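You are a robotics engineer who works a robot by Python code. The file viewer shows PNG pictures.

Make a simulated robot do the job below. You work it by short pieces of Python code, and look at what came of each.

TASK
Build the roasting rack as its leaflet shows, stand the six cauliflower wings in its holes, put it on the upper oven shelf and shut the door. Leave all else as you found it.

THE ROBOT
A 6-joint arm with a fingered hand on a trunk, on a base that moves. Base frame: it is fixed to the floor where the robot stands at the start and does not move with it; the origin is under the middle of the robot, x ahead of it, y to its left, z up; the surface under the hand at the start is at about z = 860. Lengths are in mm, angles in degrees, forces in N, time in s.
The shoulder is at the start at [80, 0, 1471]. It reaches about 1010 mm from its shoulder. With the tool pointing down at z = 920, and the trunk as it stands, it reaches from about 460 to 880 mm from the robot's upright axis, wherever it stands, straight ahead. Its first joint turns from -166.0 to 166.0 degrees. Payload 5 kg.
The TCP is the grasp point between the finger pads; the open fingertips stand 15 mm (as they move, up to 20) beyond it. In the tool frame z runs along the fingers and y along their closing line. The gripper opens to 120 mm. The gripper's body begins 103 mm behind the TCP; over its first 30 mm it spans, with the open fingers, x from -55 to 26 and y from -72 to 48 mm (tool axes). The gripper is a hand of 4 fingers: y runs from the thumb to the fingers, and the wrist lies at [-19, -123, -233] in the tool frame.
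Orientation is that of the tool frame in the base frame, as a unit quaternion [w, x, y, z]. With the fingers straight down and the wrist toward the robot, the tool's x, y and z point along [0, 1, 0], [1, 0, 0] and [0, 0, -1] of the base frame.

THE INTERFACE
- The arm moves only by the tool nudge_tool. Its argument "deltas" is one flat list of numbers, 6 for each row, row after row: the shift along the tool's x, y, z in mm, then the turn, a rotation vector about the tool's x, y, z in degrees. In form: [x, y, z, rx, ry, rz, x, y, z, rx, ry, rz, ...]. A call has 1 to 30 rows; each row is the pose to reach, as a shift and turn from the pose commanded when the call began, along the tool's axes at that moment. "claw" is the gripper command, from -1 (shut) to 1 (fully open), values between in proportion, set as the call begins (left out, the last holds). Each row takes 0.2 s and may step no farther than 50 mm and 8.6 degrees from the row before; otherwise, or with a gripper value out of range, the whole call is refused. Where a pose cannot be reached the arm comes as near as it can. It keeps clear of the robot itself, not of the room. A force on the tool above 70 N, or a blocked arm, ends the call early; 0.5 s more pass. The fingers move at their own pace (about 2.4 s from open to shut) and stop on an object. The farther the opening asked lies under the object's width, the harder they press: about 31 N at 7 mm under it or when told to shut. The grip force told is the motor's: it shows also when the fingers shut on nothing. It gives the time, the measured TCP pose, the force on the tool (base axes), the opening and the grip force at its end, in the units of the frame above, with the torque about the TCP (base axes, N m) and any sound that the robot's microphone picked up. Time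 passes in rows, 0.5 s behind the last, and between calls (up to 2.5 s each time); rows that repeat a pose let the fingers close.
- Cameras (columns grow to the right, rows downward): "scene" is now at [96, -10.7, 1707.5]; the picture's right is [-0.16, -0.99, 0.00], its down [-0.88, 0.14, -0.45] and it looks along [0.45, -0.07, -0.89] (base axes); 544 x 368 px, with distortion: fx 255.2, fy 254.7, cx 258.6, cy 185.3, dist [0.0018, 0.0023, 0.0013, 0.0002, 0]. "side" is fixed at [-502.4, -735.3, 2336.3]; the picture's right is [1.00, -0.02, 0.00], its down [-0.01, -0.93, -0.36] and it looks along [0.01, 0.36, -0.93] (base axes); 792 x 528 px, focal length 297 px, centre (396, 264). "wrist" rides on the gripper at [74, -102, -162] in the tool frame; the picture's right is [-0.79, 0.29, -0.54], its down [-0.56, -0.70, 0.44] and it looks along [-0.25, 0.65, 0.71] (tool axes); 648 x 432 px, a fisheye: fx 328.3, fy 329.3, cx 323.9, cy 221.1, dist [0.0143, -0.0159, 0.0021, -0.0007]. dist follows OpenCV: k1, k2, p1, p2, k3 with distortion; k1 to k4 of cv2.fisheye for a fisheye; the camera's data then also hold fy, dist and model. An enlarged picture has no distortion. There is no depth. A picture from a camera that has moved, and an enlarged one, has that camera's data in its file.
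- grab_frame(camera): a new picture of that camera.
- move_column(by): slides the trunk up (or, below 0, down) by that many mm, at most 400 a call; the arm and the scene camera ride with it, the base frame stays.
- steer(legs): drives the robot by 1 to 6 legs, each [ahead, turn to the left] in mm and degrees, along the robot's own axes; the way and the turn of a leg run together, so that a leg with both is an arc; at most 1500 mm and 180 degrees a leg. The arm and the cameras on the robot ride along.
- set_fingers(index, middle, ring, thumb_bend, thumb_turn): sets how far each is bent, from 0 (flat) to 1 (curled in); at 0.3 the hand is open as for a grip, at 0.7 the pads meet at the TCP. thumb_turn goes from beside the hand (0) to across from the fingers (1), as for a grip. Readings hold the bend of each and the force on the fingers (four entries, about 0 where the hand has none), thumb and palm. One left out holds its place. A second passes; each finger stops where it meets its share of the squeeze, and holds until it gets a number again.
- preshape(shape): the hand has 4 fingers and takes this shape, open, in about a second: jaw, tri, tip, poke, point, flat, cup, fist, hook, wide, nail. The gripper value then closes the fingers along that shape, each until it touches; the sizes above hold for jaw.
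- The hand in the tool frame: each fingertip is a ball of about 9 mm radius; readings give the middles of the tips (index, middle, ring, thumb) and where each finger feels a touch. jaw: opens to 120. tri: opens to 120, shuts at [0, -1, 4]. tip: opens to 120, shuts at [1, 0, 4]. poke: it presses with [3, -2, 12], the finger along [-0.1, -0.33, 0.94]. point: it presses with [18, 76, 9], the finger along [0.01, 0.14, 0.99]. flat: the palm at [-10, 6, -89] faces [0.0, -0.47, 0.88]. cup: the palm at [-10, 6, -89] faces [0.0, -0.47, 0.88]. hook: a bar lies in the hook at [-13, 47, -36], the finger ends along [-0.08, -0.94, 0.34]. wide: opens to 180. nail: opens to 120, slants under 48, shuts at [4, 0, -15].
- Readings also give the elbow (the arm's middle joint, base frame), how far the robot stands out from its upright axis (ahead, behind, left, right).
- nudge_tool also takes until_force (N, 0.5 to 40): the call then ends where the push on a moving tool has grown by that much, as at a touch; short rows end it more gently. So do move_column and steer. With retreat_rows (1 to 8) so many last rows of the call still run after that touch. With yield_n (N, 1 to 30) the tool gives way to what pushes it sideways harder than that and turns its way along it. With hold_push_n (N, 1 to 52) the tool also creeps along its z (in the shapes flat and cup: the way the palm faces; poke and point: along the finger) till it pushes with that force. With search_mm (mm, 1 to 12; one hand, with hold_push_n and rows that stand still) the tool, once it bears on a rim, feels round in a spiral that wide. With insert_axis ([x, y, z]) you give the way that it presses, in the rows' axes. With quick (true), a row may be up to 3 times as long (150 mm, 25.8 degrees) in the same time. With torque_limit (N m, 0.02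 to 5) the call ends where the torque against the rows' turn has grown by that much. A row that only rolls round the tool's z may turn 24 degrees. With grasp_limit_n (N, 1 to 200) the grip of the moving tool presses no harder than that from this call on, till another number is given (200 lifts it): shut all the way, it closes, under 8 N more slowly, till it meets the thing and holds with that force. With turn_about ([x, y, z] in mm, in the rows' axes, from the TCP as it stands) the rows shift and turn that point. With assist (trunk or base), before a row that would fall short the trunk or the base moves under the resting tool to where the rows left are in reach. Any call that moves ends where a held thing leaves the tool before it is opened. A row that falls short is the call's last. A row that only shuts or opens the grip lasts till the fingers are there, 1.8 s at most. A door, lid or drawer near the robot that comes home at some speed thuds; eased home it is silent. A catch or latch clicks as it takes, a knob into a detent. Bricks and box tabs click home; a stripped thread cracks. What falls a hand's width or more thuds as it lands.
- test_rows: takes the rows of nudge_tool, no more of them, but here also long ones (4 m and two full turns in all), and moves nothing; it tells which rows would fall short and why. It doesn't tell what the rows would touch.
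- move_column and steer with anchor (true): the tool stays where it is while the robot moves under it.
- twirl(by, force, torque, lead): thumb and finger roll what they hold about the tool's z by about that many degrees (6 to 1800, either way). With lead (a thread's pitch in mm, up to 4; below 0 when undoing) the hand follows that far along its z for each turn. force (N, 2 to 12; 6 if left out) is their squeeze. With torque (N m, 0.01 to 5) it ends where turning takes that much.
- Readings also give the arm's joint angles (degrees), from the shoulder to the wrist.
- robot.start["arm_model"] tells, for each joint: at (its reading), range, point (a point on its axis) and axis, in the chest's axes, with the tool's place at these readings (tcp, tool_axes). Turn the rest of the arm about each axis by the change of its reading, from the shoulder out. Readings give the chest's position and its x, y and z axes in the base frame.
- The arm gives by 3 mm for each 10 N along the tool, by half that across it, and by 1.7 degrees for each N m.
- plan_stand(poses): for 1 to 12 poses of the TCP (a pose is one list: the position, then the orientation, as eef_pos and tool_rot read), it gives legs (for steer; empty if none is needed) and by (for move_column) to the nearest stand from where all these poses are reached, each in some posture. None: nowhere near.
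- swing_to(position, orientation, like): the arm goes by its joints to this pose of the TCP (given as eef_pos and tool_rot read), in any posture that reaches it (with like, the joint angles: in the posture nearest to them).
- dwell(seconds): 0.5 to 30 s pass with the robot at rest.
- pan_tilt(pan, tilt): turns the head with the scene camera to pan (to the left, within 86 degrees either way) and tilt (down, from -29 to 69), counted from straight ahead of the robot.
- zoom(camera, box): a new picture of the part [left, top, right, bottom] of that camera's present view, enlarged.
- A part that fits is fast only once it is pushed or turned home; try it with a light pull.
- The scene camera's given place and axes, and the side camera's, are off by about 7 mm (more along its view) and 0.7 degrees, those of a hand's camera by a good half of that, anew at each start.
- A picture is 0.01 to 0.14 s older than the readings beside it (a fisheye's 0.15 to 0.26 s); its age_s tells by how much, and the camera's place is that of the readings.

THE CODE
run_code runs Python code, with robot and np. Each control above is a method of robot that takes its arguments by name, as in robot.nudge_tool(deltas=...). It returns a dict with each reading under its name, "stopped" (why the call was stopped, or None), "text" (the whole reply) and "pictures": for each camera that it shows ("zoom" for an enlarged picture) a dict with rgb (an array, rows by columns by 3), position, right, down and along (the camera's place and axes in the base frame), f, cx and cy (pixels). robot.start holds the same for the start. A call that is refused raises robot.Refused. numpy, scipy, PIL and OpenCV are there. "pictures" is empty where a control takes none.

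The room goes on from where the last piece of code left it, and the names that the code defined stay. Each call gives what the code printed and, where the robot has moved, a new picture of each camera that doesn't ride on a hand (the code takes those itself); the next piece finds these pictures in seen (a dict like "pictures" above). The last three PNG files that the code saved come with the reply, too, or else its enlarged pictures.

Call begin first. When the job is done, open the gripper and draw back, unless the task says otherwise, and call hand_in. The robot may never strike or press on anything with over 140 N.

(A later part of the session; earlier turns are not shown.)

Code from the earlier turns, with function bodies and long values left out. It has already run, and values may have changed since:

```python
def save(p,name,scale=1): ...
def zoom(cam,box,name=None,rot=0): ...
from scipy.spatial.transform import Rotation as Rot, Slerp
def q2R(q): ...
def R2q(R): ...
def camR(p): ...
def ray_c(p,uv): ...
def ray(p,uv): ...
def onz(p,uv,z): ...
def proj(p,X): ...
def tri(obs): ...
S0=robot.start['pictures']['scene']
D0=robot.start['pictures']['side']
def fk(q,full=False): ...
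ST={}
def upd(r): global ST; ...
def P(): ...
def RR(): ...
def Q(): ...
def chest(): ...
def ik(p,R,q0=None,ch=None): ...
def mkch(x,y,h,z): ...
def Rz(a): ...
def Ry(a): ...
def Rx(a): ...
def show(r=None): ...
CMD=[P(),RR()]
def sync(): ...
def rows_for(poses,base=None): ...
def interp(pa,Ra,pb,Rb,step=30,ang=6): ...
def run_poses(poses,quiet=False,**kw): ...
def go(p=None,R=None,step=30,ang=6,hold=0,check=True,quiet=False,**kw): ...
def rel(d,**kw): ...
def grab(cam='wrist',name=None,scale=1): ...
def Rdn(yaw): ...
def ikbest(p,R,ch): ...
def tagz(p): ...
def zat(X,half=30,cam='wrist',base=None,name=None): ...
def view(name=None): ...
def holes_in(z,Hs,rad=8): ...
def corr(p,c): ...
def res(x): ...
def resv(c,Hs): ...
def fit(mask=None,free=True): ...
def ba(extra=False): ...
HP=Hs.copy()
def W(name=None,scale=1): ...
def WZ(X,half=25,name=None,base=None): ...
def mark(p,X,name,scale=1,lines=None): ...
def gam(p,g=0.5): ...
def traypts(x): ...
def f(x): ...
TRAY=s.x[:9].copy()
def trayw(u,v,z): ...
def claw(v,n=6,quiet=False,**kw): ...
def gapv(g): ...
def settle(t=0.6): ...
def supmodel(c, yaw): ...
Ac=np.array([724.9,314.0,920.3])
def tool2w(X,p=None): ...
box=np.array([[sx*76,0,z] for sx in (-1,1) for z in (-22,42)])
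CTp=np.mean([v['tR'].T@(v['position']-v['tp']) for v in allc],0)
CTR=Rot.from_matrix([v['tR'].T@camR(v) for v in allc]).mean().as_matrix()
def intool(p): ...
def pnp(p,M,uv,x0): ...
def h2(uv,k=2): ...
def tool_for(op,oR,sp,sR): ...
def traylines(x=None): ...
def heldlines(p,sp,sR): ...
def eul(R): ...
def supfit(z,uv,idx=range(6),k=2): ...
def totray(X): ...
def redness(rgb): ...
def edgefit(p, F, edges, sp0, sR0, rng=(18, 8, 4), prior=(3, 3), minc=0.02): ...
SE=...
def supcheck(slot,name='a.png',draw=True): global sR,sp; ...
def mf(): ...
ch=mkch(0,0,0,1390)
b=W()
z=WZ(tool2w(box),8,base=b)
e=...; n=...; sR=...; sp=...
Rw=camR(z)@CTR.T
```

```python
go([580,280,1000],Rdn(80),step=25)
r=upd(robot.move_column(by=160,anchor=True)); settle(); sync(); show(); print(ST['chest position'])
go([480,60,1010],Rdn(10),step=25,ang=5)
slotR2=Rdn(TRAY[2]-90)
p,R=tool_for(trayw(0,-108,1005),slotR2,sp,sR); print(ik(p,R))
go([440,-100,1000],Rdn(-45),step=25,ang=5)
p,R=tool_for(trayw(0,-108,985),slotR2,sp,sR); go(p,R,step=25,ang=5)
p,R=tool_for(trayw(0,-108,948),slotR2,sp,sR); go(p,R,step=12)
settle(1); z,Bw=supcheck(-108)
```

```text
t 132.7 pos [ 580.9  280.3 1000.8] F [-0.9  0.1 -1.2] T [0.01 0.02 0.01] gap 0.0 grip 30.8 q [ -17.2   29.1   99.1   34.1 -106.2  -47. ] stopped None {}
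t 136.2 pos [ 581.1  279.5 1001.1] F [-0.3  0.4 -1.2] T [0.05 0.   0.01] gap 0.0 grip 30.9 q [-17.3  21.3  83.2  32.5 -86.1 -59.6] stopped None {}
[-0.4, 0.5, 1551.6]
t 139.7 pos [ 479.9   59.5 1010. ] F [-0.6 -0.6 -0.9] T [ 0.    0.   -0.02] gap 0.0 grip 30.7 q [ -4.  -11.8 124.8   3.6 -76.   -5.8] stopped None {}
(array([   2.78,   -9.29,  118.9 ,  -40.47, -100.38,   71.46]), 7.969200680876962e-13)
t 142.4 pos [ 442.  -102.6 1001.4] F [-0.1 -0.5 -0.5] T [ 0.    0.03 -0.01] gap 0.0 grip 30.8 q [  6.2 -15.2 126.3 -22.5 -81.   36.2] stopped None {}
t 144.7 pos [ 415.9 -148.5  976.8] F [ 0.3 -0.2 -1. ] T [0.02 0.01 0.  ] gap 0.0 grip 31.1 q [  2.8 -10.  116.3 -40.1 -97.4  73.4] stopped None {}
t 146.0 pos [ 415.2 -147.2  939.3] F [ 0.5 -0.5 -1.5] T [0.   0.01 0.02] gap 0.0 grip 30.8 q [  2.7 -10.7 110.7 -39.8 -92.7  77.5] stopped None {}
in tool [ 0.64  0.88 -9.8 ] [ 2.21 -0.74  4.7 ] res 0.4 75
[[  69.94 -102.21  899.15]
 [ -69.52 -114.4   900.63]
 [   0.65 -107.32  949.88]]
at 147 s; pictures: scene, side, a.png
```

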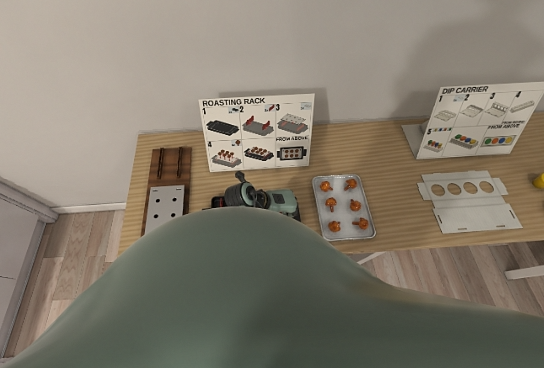

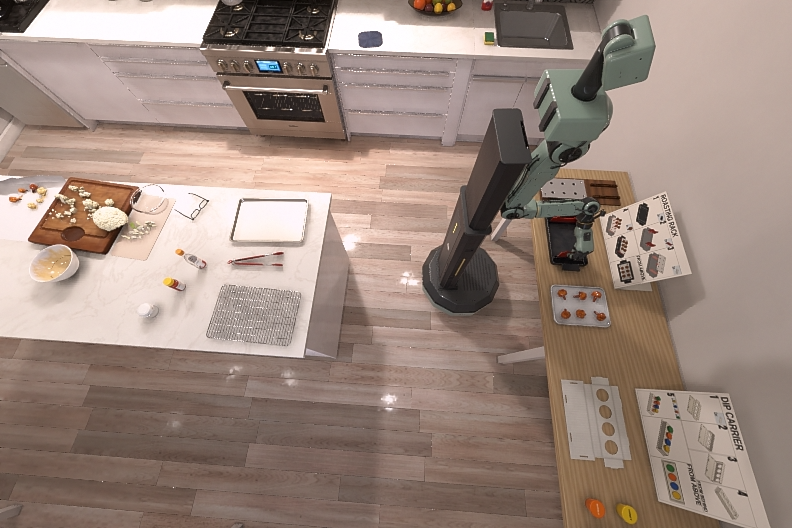

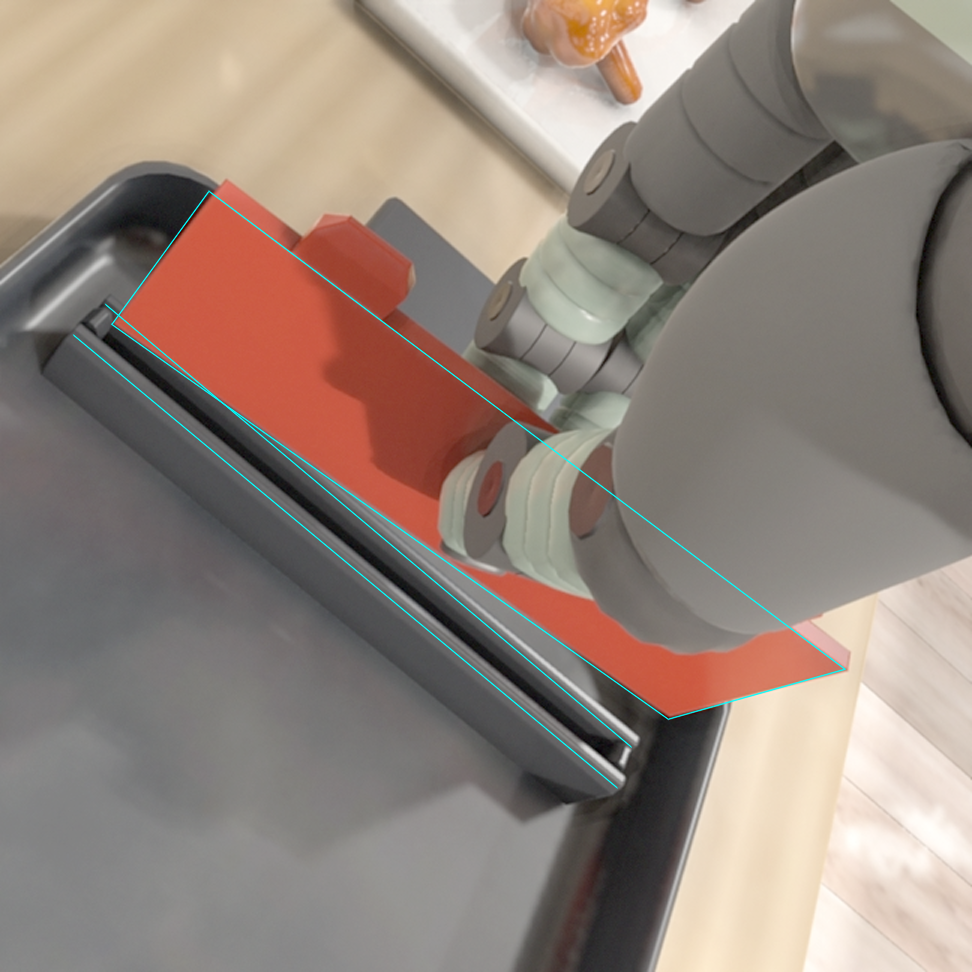

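```python
e4=h2([(77,330),(107,302),(624,779),(638,740)],1.5)
for zz in (882.2,884): print(totray(onz(z,e4,zz)))
p,R=tool_for(trayw(0,-109.3,940),slotR2,sp,sR); go(p,R,step=3,ang=1.5)
settle(1.5); z,Bw=supcheck(-108)
```

```text
[[  74.89 -104.38  882.2 ]
 [  74.79 -113.55  882.2 ]
 [ -75.82 -105.69  882.2 ]
 [ -75.93 -115.34  882.2 ]]
[[  74.73 -103.35  884.  ]
 [  74.62 -112.44  884.  ]
 [ -74.71 -104.66  884.  ]
 [ -74.83 -114.22  884.  ]]
t 148.6 pos [ 417.4 -150.6  932.1] F [-0.5  0.2 -1.2] T [ 0.02 -0.02  0.  ] gap 0.0 grip 31.0 q [  3.5  -9.4 108.5 -39.2 -94.   81.4] stopped None {}
in tool [  0.72   0.24 -11.21] [ 1.78 -0.35  4.32] res 0.47 75
[[  73.53 -108.11  892.61]
 [ -66.46 -109.94  891.7 ]
 [   3.21 -108.71  942.15]]
at 151 s; pictures: scene, side, a.png
```

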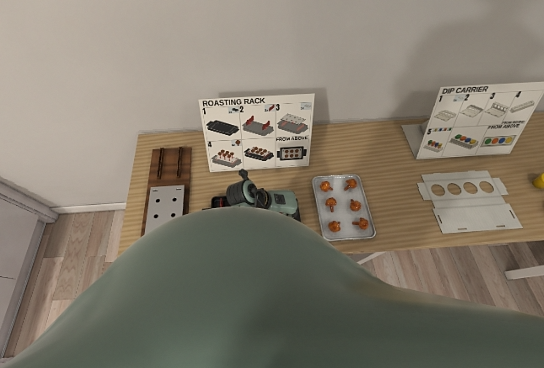

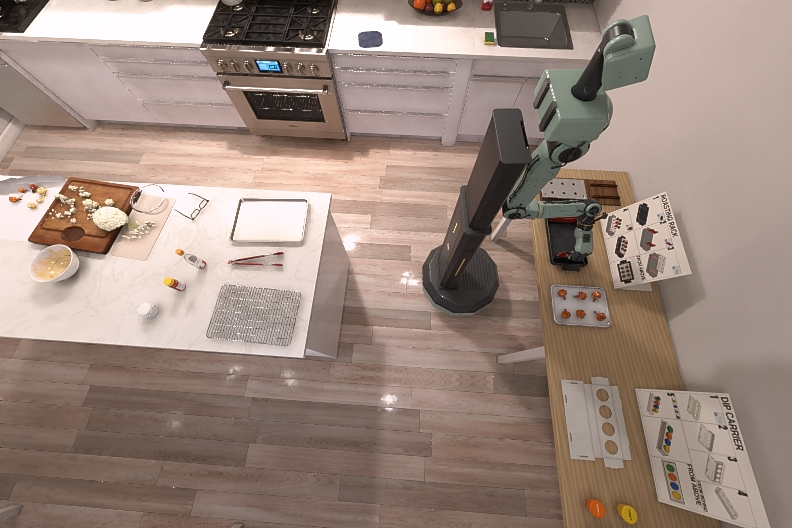

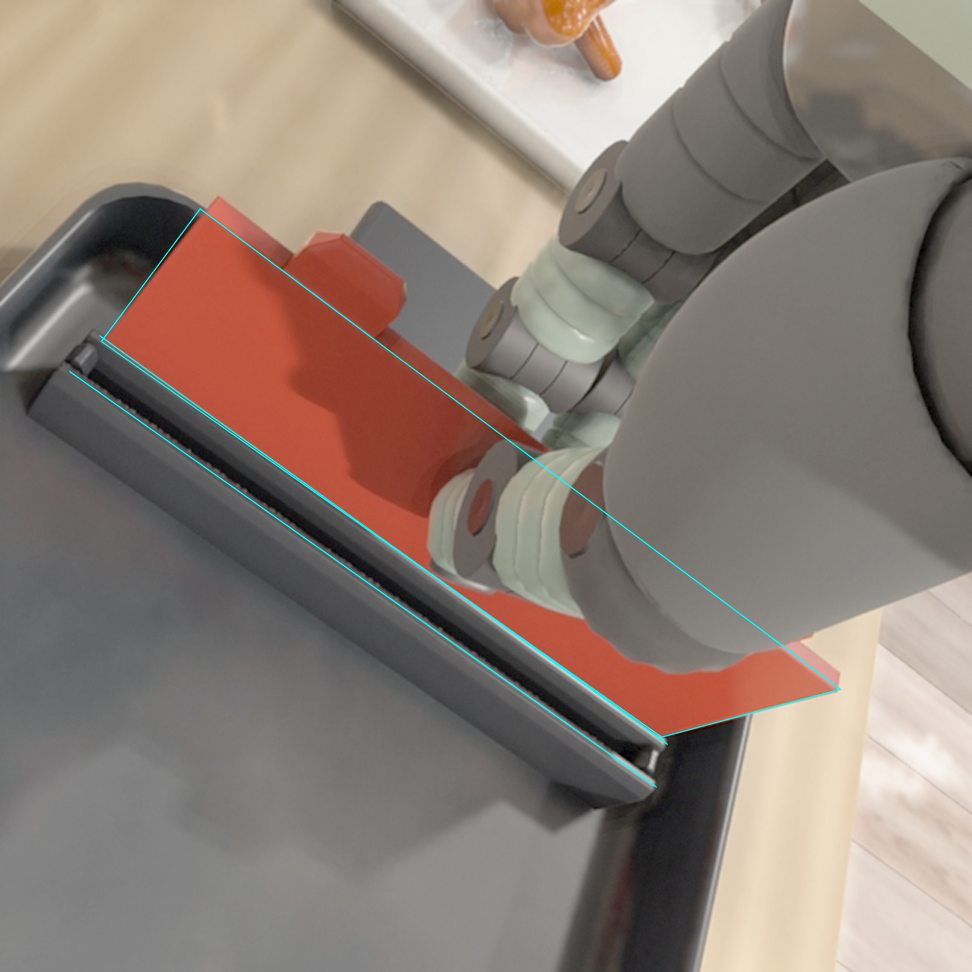

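```python
def slotfit(z,e4,slot):
    # find height at which the rail length is 149.6
    best=min(np.arange(878,888,.1),key=lambda zz:abs(np.ptp(totray(onz(z,e4,zz))[:,0])-149.7))
    X=totray(onz(z,e4,best)); print(X); return X
X=slotfit(z,h2([(65,364),(95,333),(655,785),(666,742)],1.5),-108)
mid=totray(Bw)[:2].mean(0); d=X.mean(0)-mid; print(d)
rel(Rz(TRAY[2])@np.array([d[0],d[1],-5]),step=2)
z,Bw=supcheck(-108)
```

```text
[[  76.14 -103.03  883.5 ]
 [  75.66 -112.01  883.5 ]
 [ -73.59 -102.51  883.5 ]
 [ -73.56 -112.35  883.5 ]]
[-2.38  1.55 -8.65]
t 151.7 pos [ 414.8 -149.   925.7] F [-0.3  0.2 -1.9] T [ 0.02 -0.01  0.  ] gap 0.0 grip 31.4 q [  3.3  -9.7 107.9 -39.3 -93.4  82.1] stopped None {}
in tool [  0.53   0.6  -10.39] [2.48 0.09 4.57] res 0.28 75
[[  70.01 -107.33  886.83]
 [ -69.97 -108.87  885.06]
 [  -0.61 -108.32  935.94]]
at 152 s; pictures: scene, side, a.png
```

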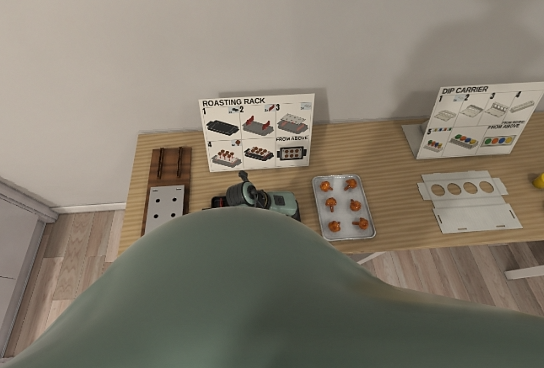

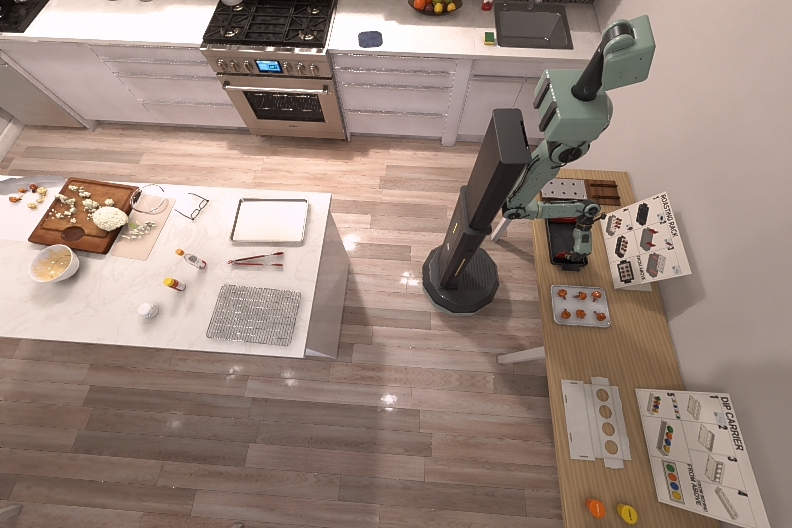

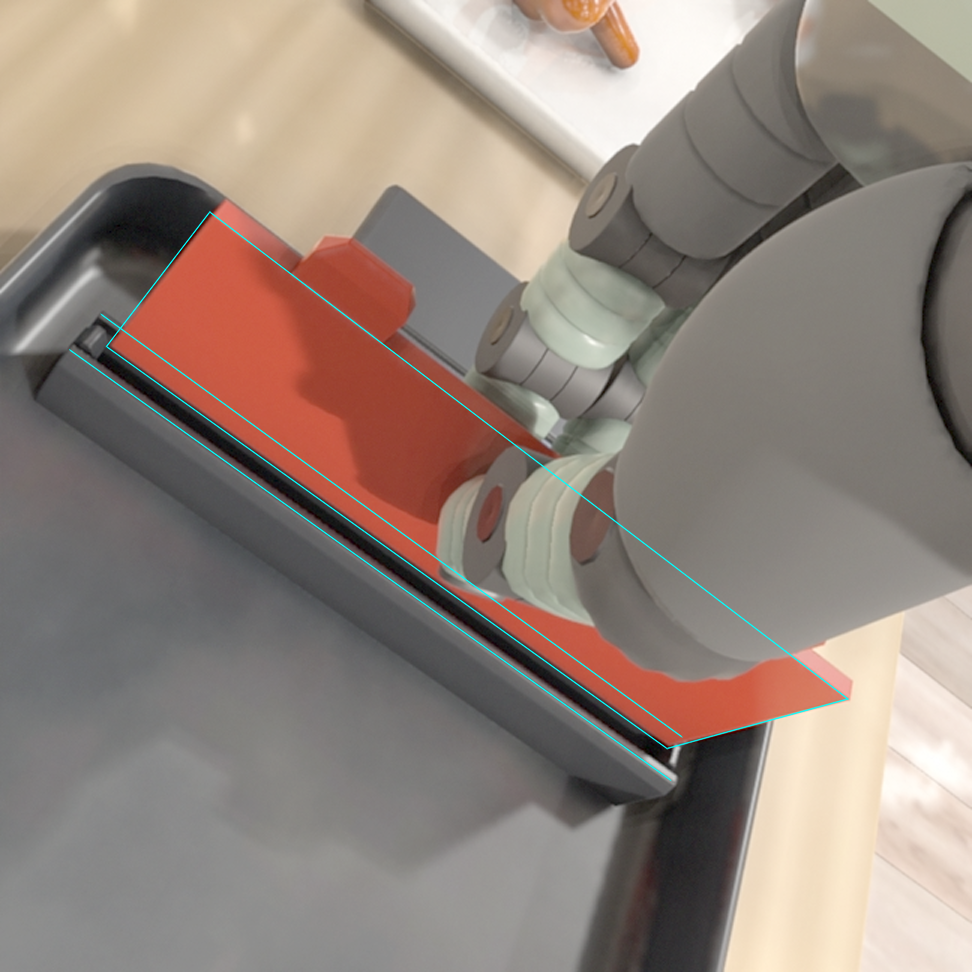

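```python
go(None,Rz(-0.5)@CMD[1],quiet=True)
rel([0,0,-27],step=2,until_force=5)
z,Bw=supcheck(-108); print(mf())
```

```text
t 156.0 pos [ 414.1 -149.1  904.4] F [2.3 0.1 0.1] T [0.   0.04 0.01] gap 0.0 grip 31.0 q [  3.1  -9.5 104.2 -39.2 -91.2  84.8] stopped stopped in row 14: the force on the tool changed by as much as was asked; the commanded pose now lies on the row's line, as far along as the tool got {}
in tool [  1.    -0.21 -12.12] [ 2.21 -0.91  5.27] res 0.56 40
[[  69.99 -107.68  867.78]
 [ -70.   -106.18  868.49]
 [   0.25 -106.81  918.14]]
[2.12 0.48 0.46]
at 156 s; pictures: scene, side, a.png
```

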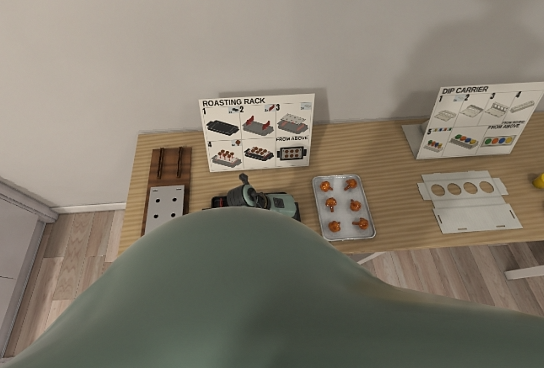

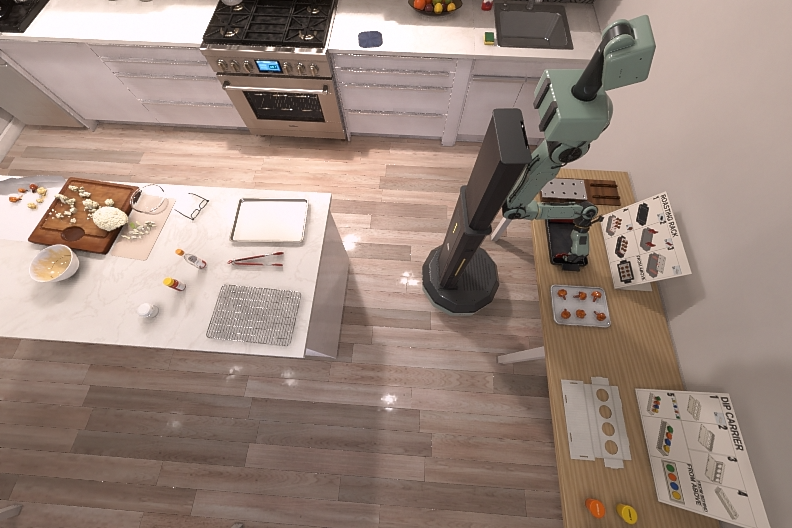

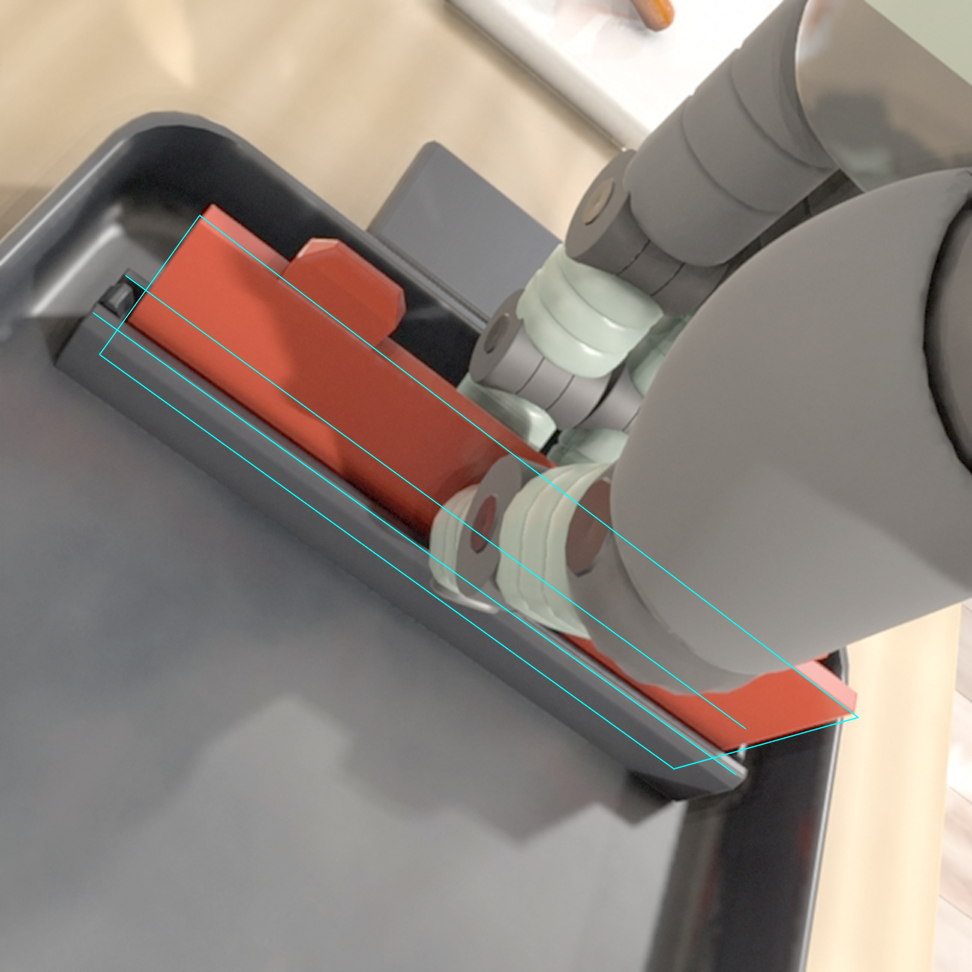

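```python
r=rel([0,0,-7],step=1,until_force=10); settle(); show(); print(mf())
claw(gapv(30),n=5)
rel([0,0,75],step=10)
go([440,-100,1010],Rdn(-45)); go([470,-20,1010],Rdn(20)); go([490,40,1000],Rdn(60)); settle()
b=W('a.png',1.5)
z=WZ(np.array([[340,210,870],[610,190,870],[340,350,890],[610,335,890]]),12,base=b); save(gam(z,.6),'b.png',1.5); PV1=z
```

```text
t 158.5 pos [ 414.  -149.1  904.1] F [1.1 0.7 0.9] T [-0.02  0.01  0.03] gap 0.0 grip 30.7 q [  3.1  -9.4 104.2 -39.2 -91.1  84.7] stopped stopped in row 7: the force on the tool changed by as much as was asked; the commanded pose now lies on the row's line, as far along as the tool got {}
t 159.1 pos [ 413.9 -149.5  904.2] F [3.2 1.  1.3] T [0.   0.02 0.02] gap 0.0 grip 31.0 q [  3.3  -9.6 104.3 -39.1 -91.   84.6] stopped None {}
[1.67 0.88 1.3 ]
t 161.4 pos [ 414.4 -149.4  904.1] F [1.  0.  0.1] T [ 0.02 -0.03  0.01] gap 30.8 grip 0.0 q [  3.2  -9.6 104.1 -39.2 -90.9  84.8] stopped None {}
   tips [[8.0, 23.8, 5.3], [-13.8, 22.4, 5.5], [-35.5, 23.9, -0.1], [0.5, -24.6, 3.7]] ff [0.0, 0.0, 0.0, 0.0, 0.0, 0.0] bend [0.6, 0.61, 0.6, 0.59, 1.0]
t 163.3 pos [ 413.2 -149.8  980.3] F [-0.4  0.2  0. ] T [-0.01  0.02  0.  ] gap 30.8 grip 0.1 q [   3.1   -8.7  116.   -40.1 -100.9   77.2] stopped None {}
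t 165.3 pos [ 439.3 -101.5 1011.1] F [-0.2 -0.5  0.5] T [-0.02 -0.02 -0.02] gap 30.8 grip 0.0 q [  5.8 -15.1 127.6 -22.7 -82.8  36.3] stopped None {}
t 168.0 pos [ 471.6  -20.7 1009.2] F [ 0.  -0.1 -0.3] T [-0.01  0.02  0.  ] gap 30.8 grip 0.0 q [ 16.  -10.4 123.5  20.9 -81.8 -32.8] stopped None {}
t 169.9 pos [ 490.9   39.5 1001.3] F [-0.7 -0.1 -1.5] T [0.01 0.01 0.01] gap 30.8 grip 0.1 q [ 11.6   0.5 111.2  34.7 -96.4 -62.4] stopped None {}
at 171 s; pictures: scene, side, a.png, b.png
```

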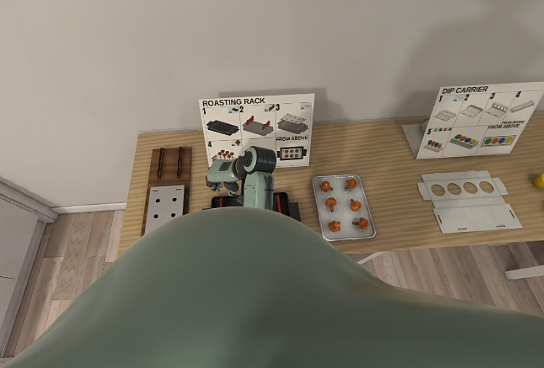

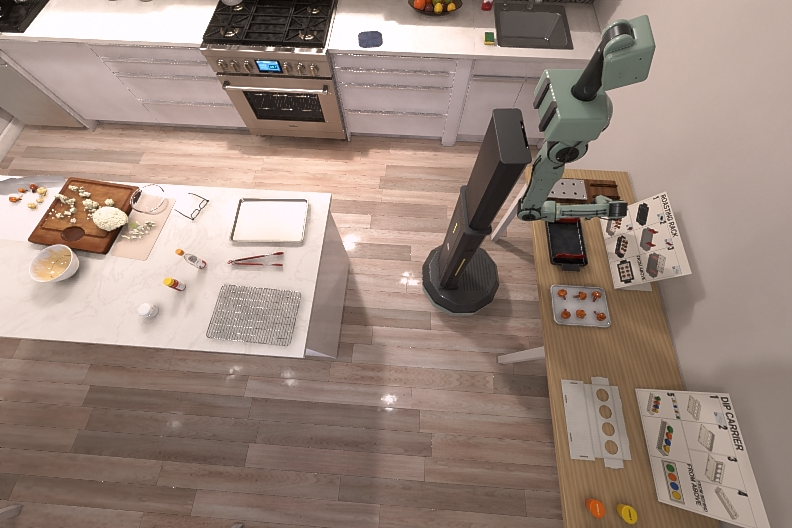

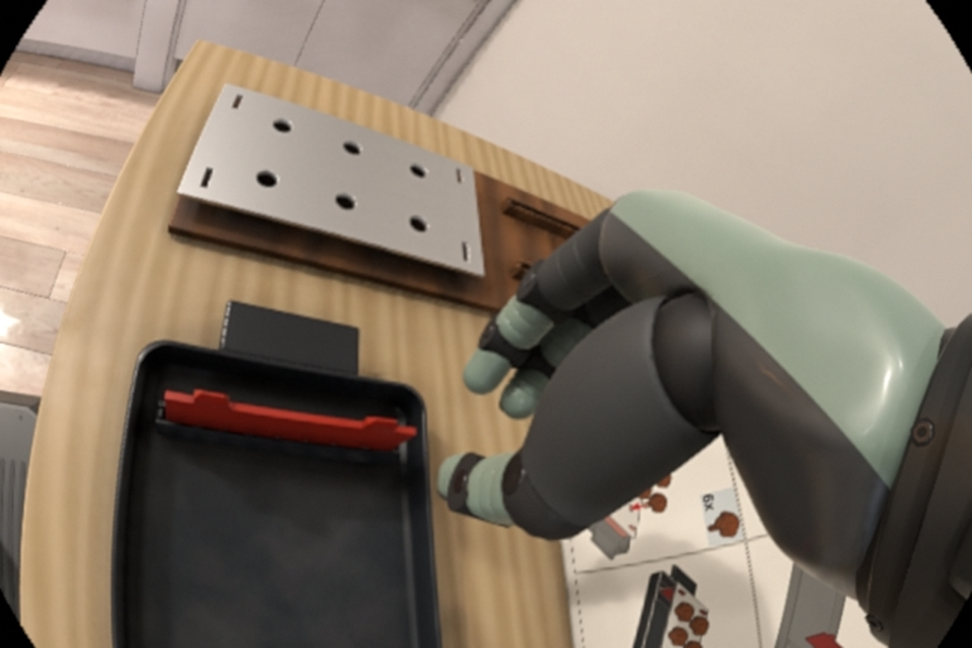

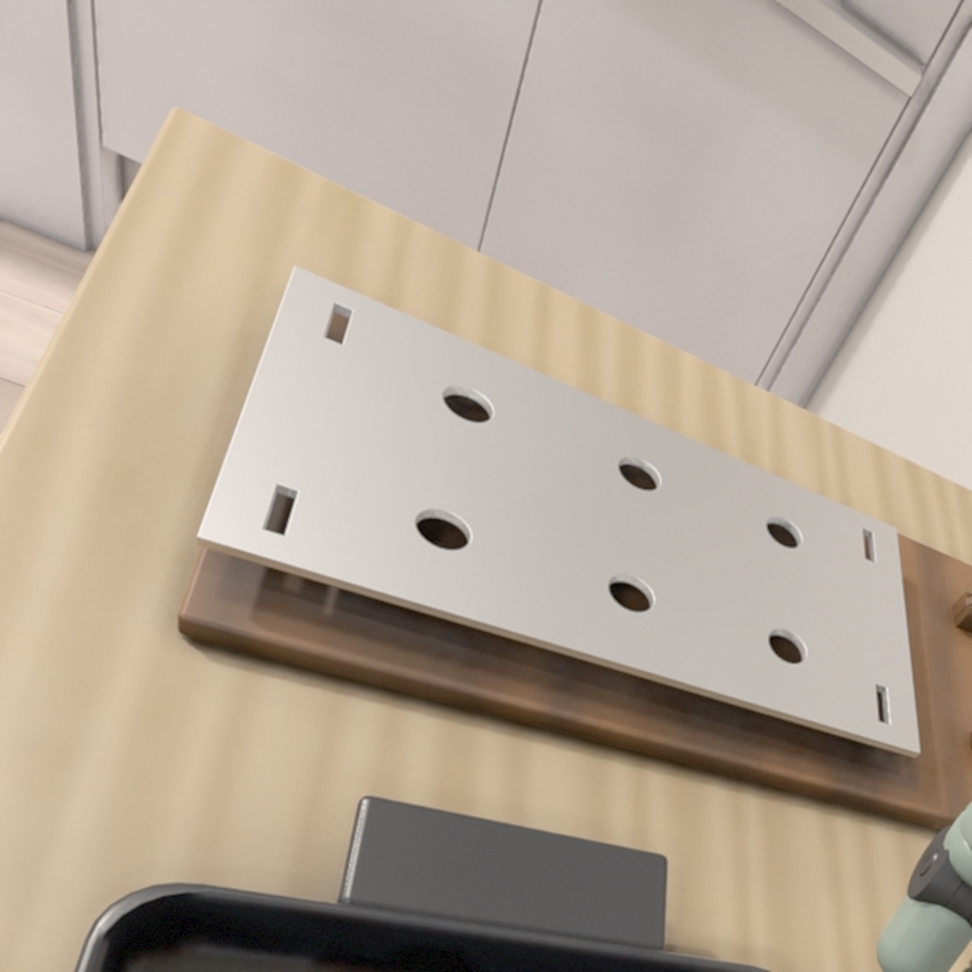

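```python
PC=HP.mean(0); pyaw=np.degrees(np.arctan2(*((HP[0]+HP[1]-HP[4]-HP[5])[1::-1]))); print(PC,pyaw)
def toplate(X): return (np.array(X)-np.r_[PC[:2],0])@Rz(pyaw)
print(toplate(onz(PV1,h2([(295,266),(198,536),(920,751),(897,527),(276,484),(298,491),(285,535),(263,528),(333,302),(354,309),(344,345),(323,338),(878,684),(888,688),(890,725),(878,721)],1.5),887.3)))
go([480,200,1010],Rdn(80),quiet=True)
r=upd(robot.preshape(shape='wide')); print(r['finger_gap'],r['fingertips'])
for v in (0.8,0.65,0.5,0.35): claw(v,n=4)
claw(0.75,n=4)
```

```text
[476.6  278.45 885.95] -4.584755647207055
[[-125.12   64.76  887.3 ]
 [-125.48  -65.48  887.3 ]
 [ 124.12  -64.24  887.3 ]
 [ 124.31   66.77  887.3 ]
 [-111.84  -36.48  887.3 ]
 [-106.04  -36.33  887.3 ]
 [-106.02  -55.23  887.3 ]
 [-111.66  -55.19  887.3 ]
 [-111.87   54.89  887.3 ]
 [-105.52   55.91  887.3 ]
 [-105.34   35.87  887.3 ]
 [-111.53   35.08  887.3 ]
 [ 105.63  -35.44  887.3 ]
 [ 110.61  -35.79  887.3 ]
 [ 109.95  -55.42  887.3 ]
 [ 104.09  -55.29  887.3 ]]
179.0 [[7.8, 97.1, -17.9], [-13.9, 96.0, -17.0], [-35.9, 97.3, -20.3], [-1.6, -99.6, -17.6]]
t 174.8 pos [ 481.4  198.1 1011.3] F [ 0.6 -0.9 -0.4] T [-0.02 -0.01  0.01] gap 162.7 grip 0.0 q [-10.5   5.4 107.1  34.5 -96.1 -60.2] stopped None {}
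   tips [[7.4, 88.9, -11.8], [-13.8, 89.3, -9.3], [-36.2, 91.2, -13.6], [-0.6, -91.5, -10.9]] ff [0.0, 0.0, 0.0, 0.1, 0.0, 0.0] bend [0.2, 0.21, 0.18, 0.0, 1.0]
t 176.4 pos [ 481.3  198.1 1011.2] F [-0.4  0.2 -0.1] T [ 0.03 -0.01 -0.01] gap 148.4 grip 0.1 q [-10.5   5.4 107.1  34.5 -96.1 -60.2] stopped None {}
   tips [[7.8, 82.8, -4.3], [-13.6, 83.2, -4.2], [-36.4, 84.4, -8.7], [0.0, -83.8, -6.1]] ff [0.0, 0.1, 0.0, 0.0, 0.0, 0.1] bend [0.24, 0.24, 0.22, 0.0, 1.0]
t 178.0 pos [ 481.3  198.1 1011.2] F [-0.6  0.   1.1] T [-0.03  0.   -0.04] gap 134.0 grip 0.1 q [-10.5   5.4 107.1  34.5 -96.1 -60.2] stopped None {}
   tips [[7.9, 76.1, 0.0], [-13.7, 76.7, 0.7], [-36.1, 78.1, -4.2], [-0.8, -77.1, -1.9]] ff [0.0, 0.0, 0.0, 0.0, 0.1, 0.1] bend [0.27, 0.27, 0.26, 0.15, 0.97]
t 179.4 pos [ 481.3  198.1 1011.2] F [ 0.2  0.3 -0.4] T [-0.01 -0.01  0.03] gap 122.4 grip 0.1 q [-10.5   5.4 107.1  34.5 -96.1 -60.2] stopped None {}
   tips [[8.0, 68.9, 3.0], [-14.1, 69.1, 4.1], [-36.0, 70.9, 0.8], [0.1, -70.2, 1.7]] ff [0.0, 0.0, 0.0, 0.0, 0.1, 0.0] bend [0.3, 0.3, 0.29, 0.34, 0.97]
t 181.0 pos [ 481.3  198.1 1011.2] F [ 0.   0.6 -0.1] T [-0.02 -0.02  0.01] gap 156.5 grip 0.0 q [-10.5   5.4 107.1  34.5 -96.1 -60.2] stopped None {}
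   tips [[7.7, 87.2, -8.0], [-14.0, 88.2, -6.4], [-36.5, 88.0, -12.3], [-0.1, -88.8, -9.0]] ff [0.0, 0.1, 0.0, 0.0, 0.1, 0.0] bend [0.22, 0.22, 0.2, 0.0, 1.0]
at 181 s; pictures: scene, side
```

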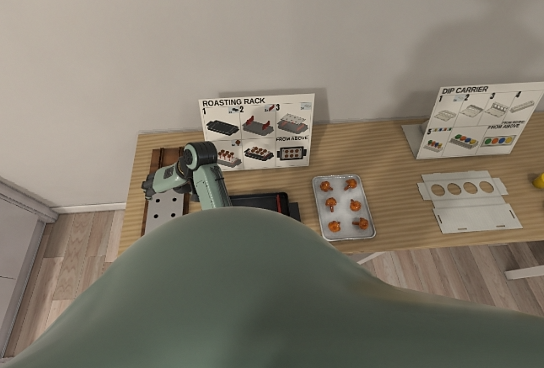

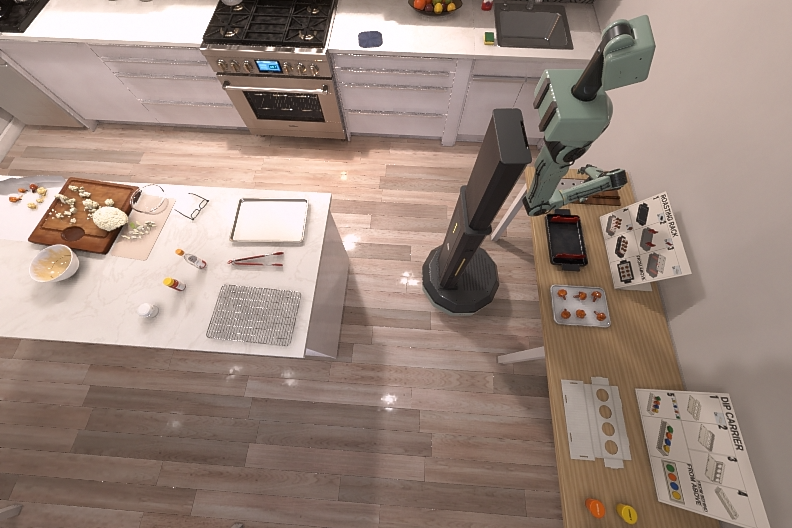

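```python
claw(0.66,n=3,quiet=True)
Rp=Rdn(pyaw+90)
tp=np.r_[PC[:2],0]+Rp@np.array([2,0,0])
go(tp+[0,0,990],Rp,step=25); go(tp+[0,0,910],Rp,step=15); settle(); show()
err=P()-(tp+[0,0,910]); print(err)
go(tp+[0,0,884]-err*[1,1,0.5],Rp,step=3,until_force=4); settle(); show(); print(mf(), ST['fingertips'])
b=W('a.png',1.5)
z=WZ(tool2w([[0,-80,0],[0,80,0],[-40,80,0]]),25,base=b); save(gam(z,.7),'b.png')
```

```text
t 183.8 pos [477.9 277.3 988.7] F [-0.4 -0.2  0.6] T [0.01 0.   0.03] gap 149.4 grip 0.3 q [-20.9   8.6  99.5  32.5 -89.8 -58.9] stopped None {}
t 185.3 pos [479.5 278.8 908.2] F [-0.1 -1.  -0.4] T [-0.02  0.02  0.  ] gap 149.4 grip 0.1 q [-20.8   7.8  86.7  33.4 -78.6 -66.2] stopped None {}
OFF by [ 4.9   0.19 -1.8 ]
t 185.9 pos [479.4 278.6 908.7] F [ 0.7 -0.1 -0.2] T [ 0.   -0.01  0.02] gap 149.4 grip 0.1 q [-20.8   7.7  86.9  33.3 -78.6 -66.2] stopped None {}
[ 4.8  -0.01 -1.3 ]
t 188.0 pos [474.5 278.2 883.8] F [-0.1 -0.2 -0.9] T [-0.01  0.02  0.04] gap 149.4 grip 0.2 q [-21.    7.4  83.1  33.8 -75.1 -68.3] stopped None {}
t 188.6 pos [474.5 278.2 884.1] F [-0.1 -0.9 -1.1] T [ 0.    0.   -0.03] gap 149.4 grip 0.1 q [-21.    7.4  83.2  33.8 -75.1 -68.3] stopped None {}
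[-0.16  0.18  0.2 ] [[7.9, 83.0, -5.3], [-14.2, 83.9, -4.6], [-36.4, 84.2, -8.6], [-0.4, -84.1, -7.9]]
at 189 s; pictures: scene, side, a.png, b.png
```

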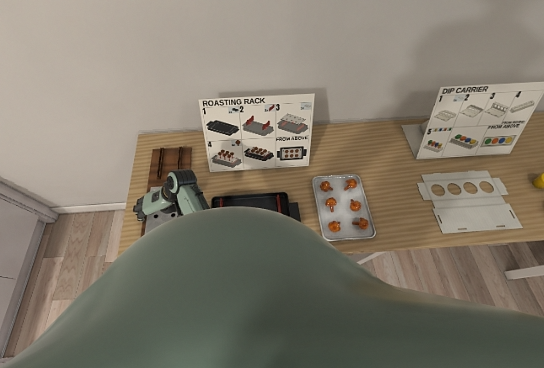

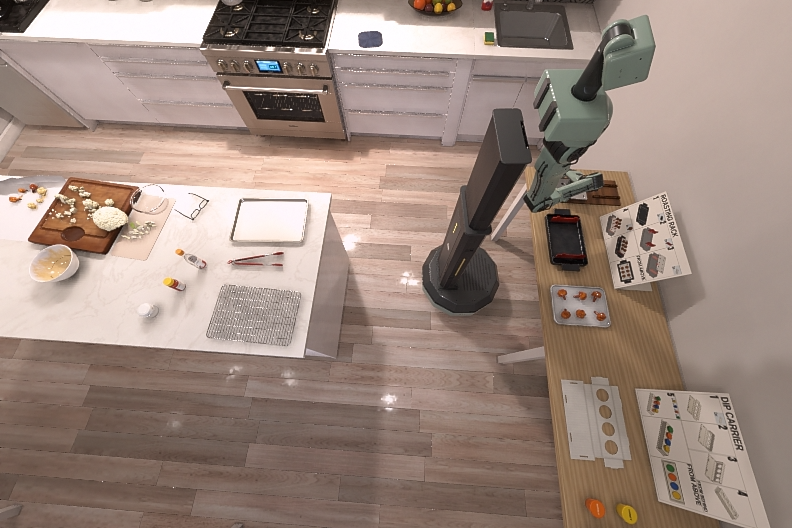

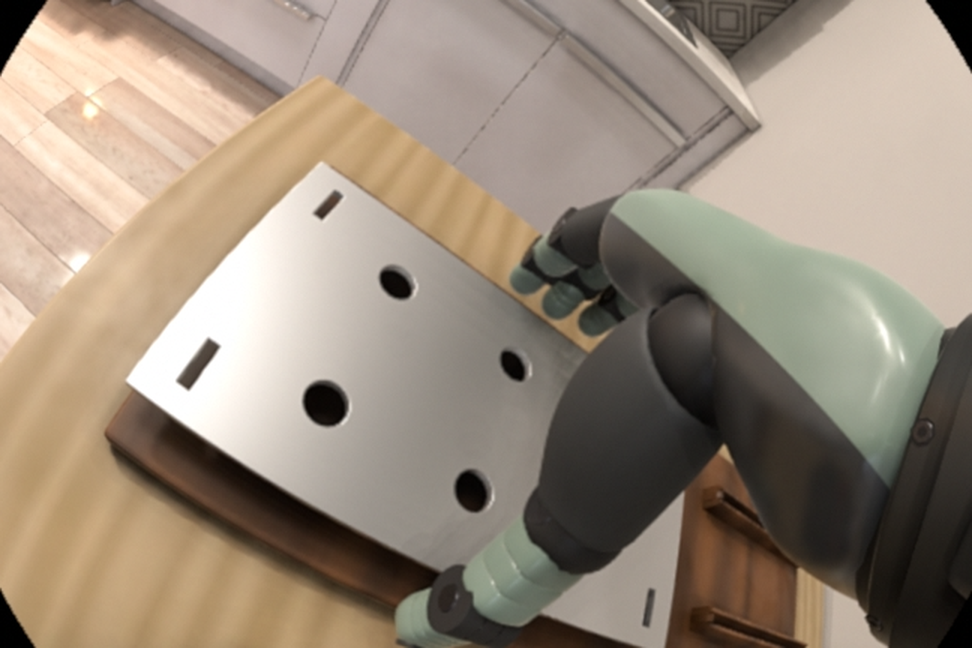

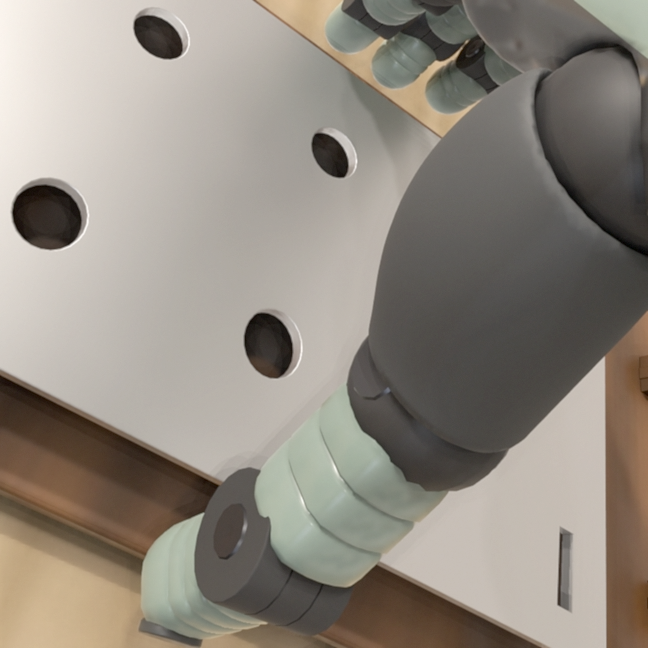

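```python
rel([0,0,-1.5],quiet=True)
claw(0.5,n=4); print(mf())
claw(0.2,n=7); print(mf(), ST.get('touch'))
rel([0,0,6],step=2); settle(1); show(); print(mf(),ST['fingertips'],ST['finger forces'],ST.get('touch'))
b=W('a.png',1.5)
```

```text
t 190.9 pos [473.7 278.1 882.1] F [-0.7  1.1  0.7] T [-0.03  0.01  0.03] gap 136.6 grip 0.1 q [-21.    7.4  82.9  33.9 -74.9 -68.5] stopped None {}
   tips [[7.9, 75.6, -1.3], [-14.3, 76.4, 0.7], [-36.5, 76.5, -4.2], [0.0, -76.8, -2.6]] ff [0.3, 0.0, 0.0, 0.1, 0.0, 0.0] bend [0.28, 0.27, 0.26, 0.13, 0.98]
[-0.02  0.07  0.13]
t 193.0 pos [474.2 276.4 884.1] F [ 0.2 -1.3  2.9] T [-0.21  0.03  0.06] gap 118.0 grip 31.2 q [-21.2   7.5  83.1  33.4 -75.2 -68.2] stopped None {}
   tips [[7.9, 73.1, 0.2], [-14.1, 72.1, 3.2], [-35.3, 74.3, -1.3], [-0.2, -70.2, 1.2]] ff [17.6, 10.3, 5.9, 0.1, 35.8, 0.0] bend [0.29, 0.28, 0.28, 0.35, 0.97]
[ 0.53 -0.72  1.78] [[9.2, 68.2, -5.6], [-14.4, 67.9, -0.4], [-35.9, 67.6, -1.4], [-0.3, -64.6, -4.6]]
t 194.1 pos [474.1 278.5 888.2] F [ 0.2  0.3 -3.9] T [-0.03  0.    0.02] gap 117.9 grip 30.6 q [-21.1   7.2  84.   33.7 -75.6 -67.9] stopped None {}
t 195.1 pos [474.3 278.4 888.2] F [ 0.9  0.1 -3.7] T [0.   0.   0.03] gap 117.9 grip 31.3 q [-21.1   7.2  84.   33.7 -75.6 -68. ] stopped None {}
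[ 0.09  0.17 -3.22] [[7.9, 73.1, 0.2], [-14.1, 72.1, 3.2], [-35.0, 74.1, -1.4], [-0.2, -70.2, 1.2]] [17.8, 10.6, 6.1, 0.0, 33.9, 0.0] [[7.9, 68.1, -4.8], [-14.0, 68.2, -1.6], [-35.5, 67.9, -2.8], [-0.5, -64.3, -3.3]]
at 195 s; pictures: scene, side, a.png
```

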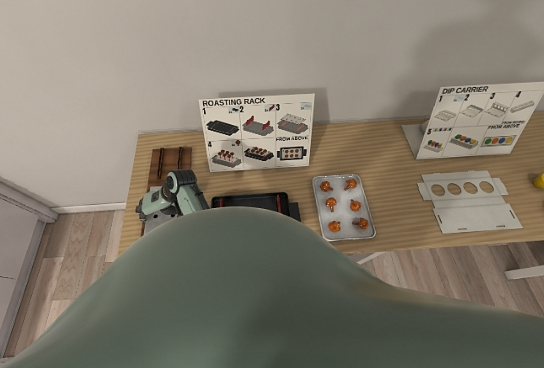

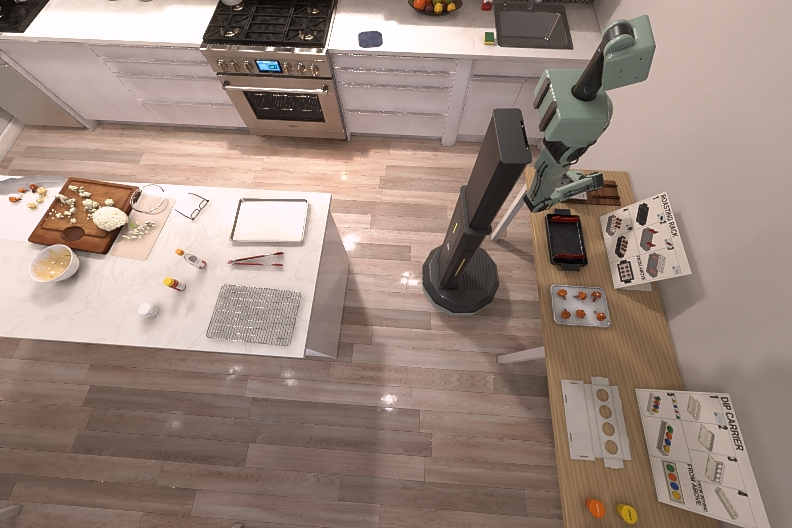

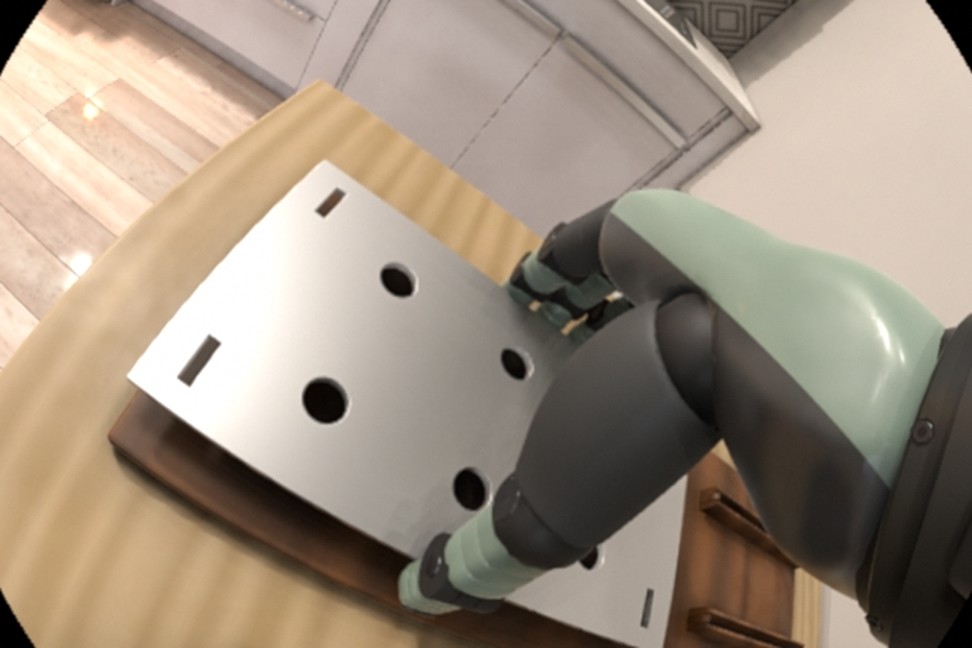

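```python
rel([0,0,85],step=10); settle(1); show(); print(mf(),ST['finger forces'])
# plate frame (tool-like, z down), origin mid-thickness
PH=np.array([(64,32,0),(64,-32,0),(0,32,0),(0,-32,0)],float); PS=np.array([(108,45,0),(108,-45,0),(-108,-45,0)],float)
def blob(z,X,rad):
    g=z['rgb'].astype(float).mean(2); uv=proj(z,X); d=np.linalg.norm(X-z['position']); rp=z['f']*rad/d
    return uv,rp
def platezooms():
    b=W(); return b,[WZ(tool2w([[115,60,-3],[115,-60,-3],[50,45,-3],[50,-45,-3]]),12,base=b),WZ(tool2w([[0,45,-3],[0,-45,-3],[64,0,-3]]),12,base=b),WZ(tool2w([[-108,-45,-3]]),36,base=b)]
b,zs=platezooms()
save(np.hstack([z['rgb'] for z in zs]),'a.png')
```

```text
t 197.4 pos [473.2 277.7 975.3] F [ 0.2 -0.3 -3.7] T [-0.01  0.06  0.01] gap 117.9 grip 30.8 q [-21.    7.6  98.3  32.5 -87.9 -59.9] stopped None {}
t 198.4 pos [473.2 277.6 975.1] F [ 0.2  0.4 -3.2] T [-0.05  0.02  0.02] gap 117.9 grip 30.9 q [-21.    7.6  98.2  32.6 -87.9 -59.9] stopped None {}
[ 0.08  0.06 -3.13] [17.6, 11.2, 6.5, 0.0, 34.4, 0.0]
at 198 s; pictures: scene, side, a.png
```

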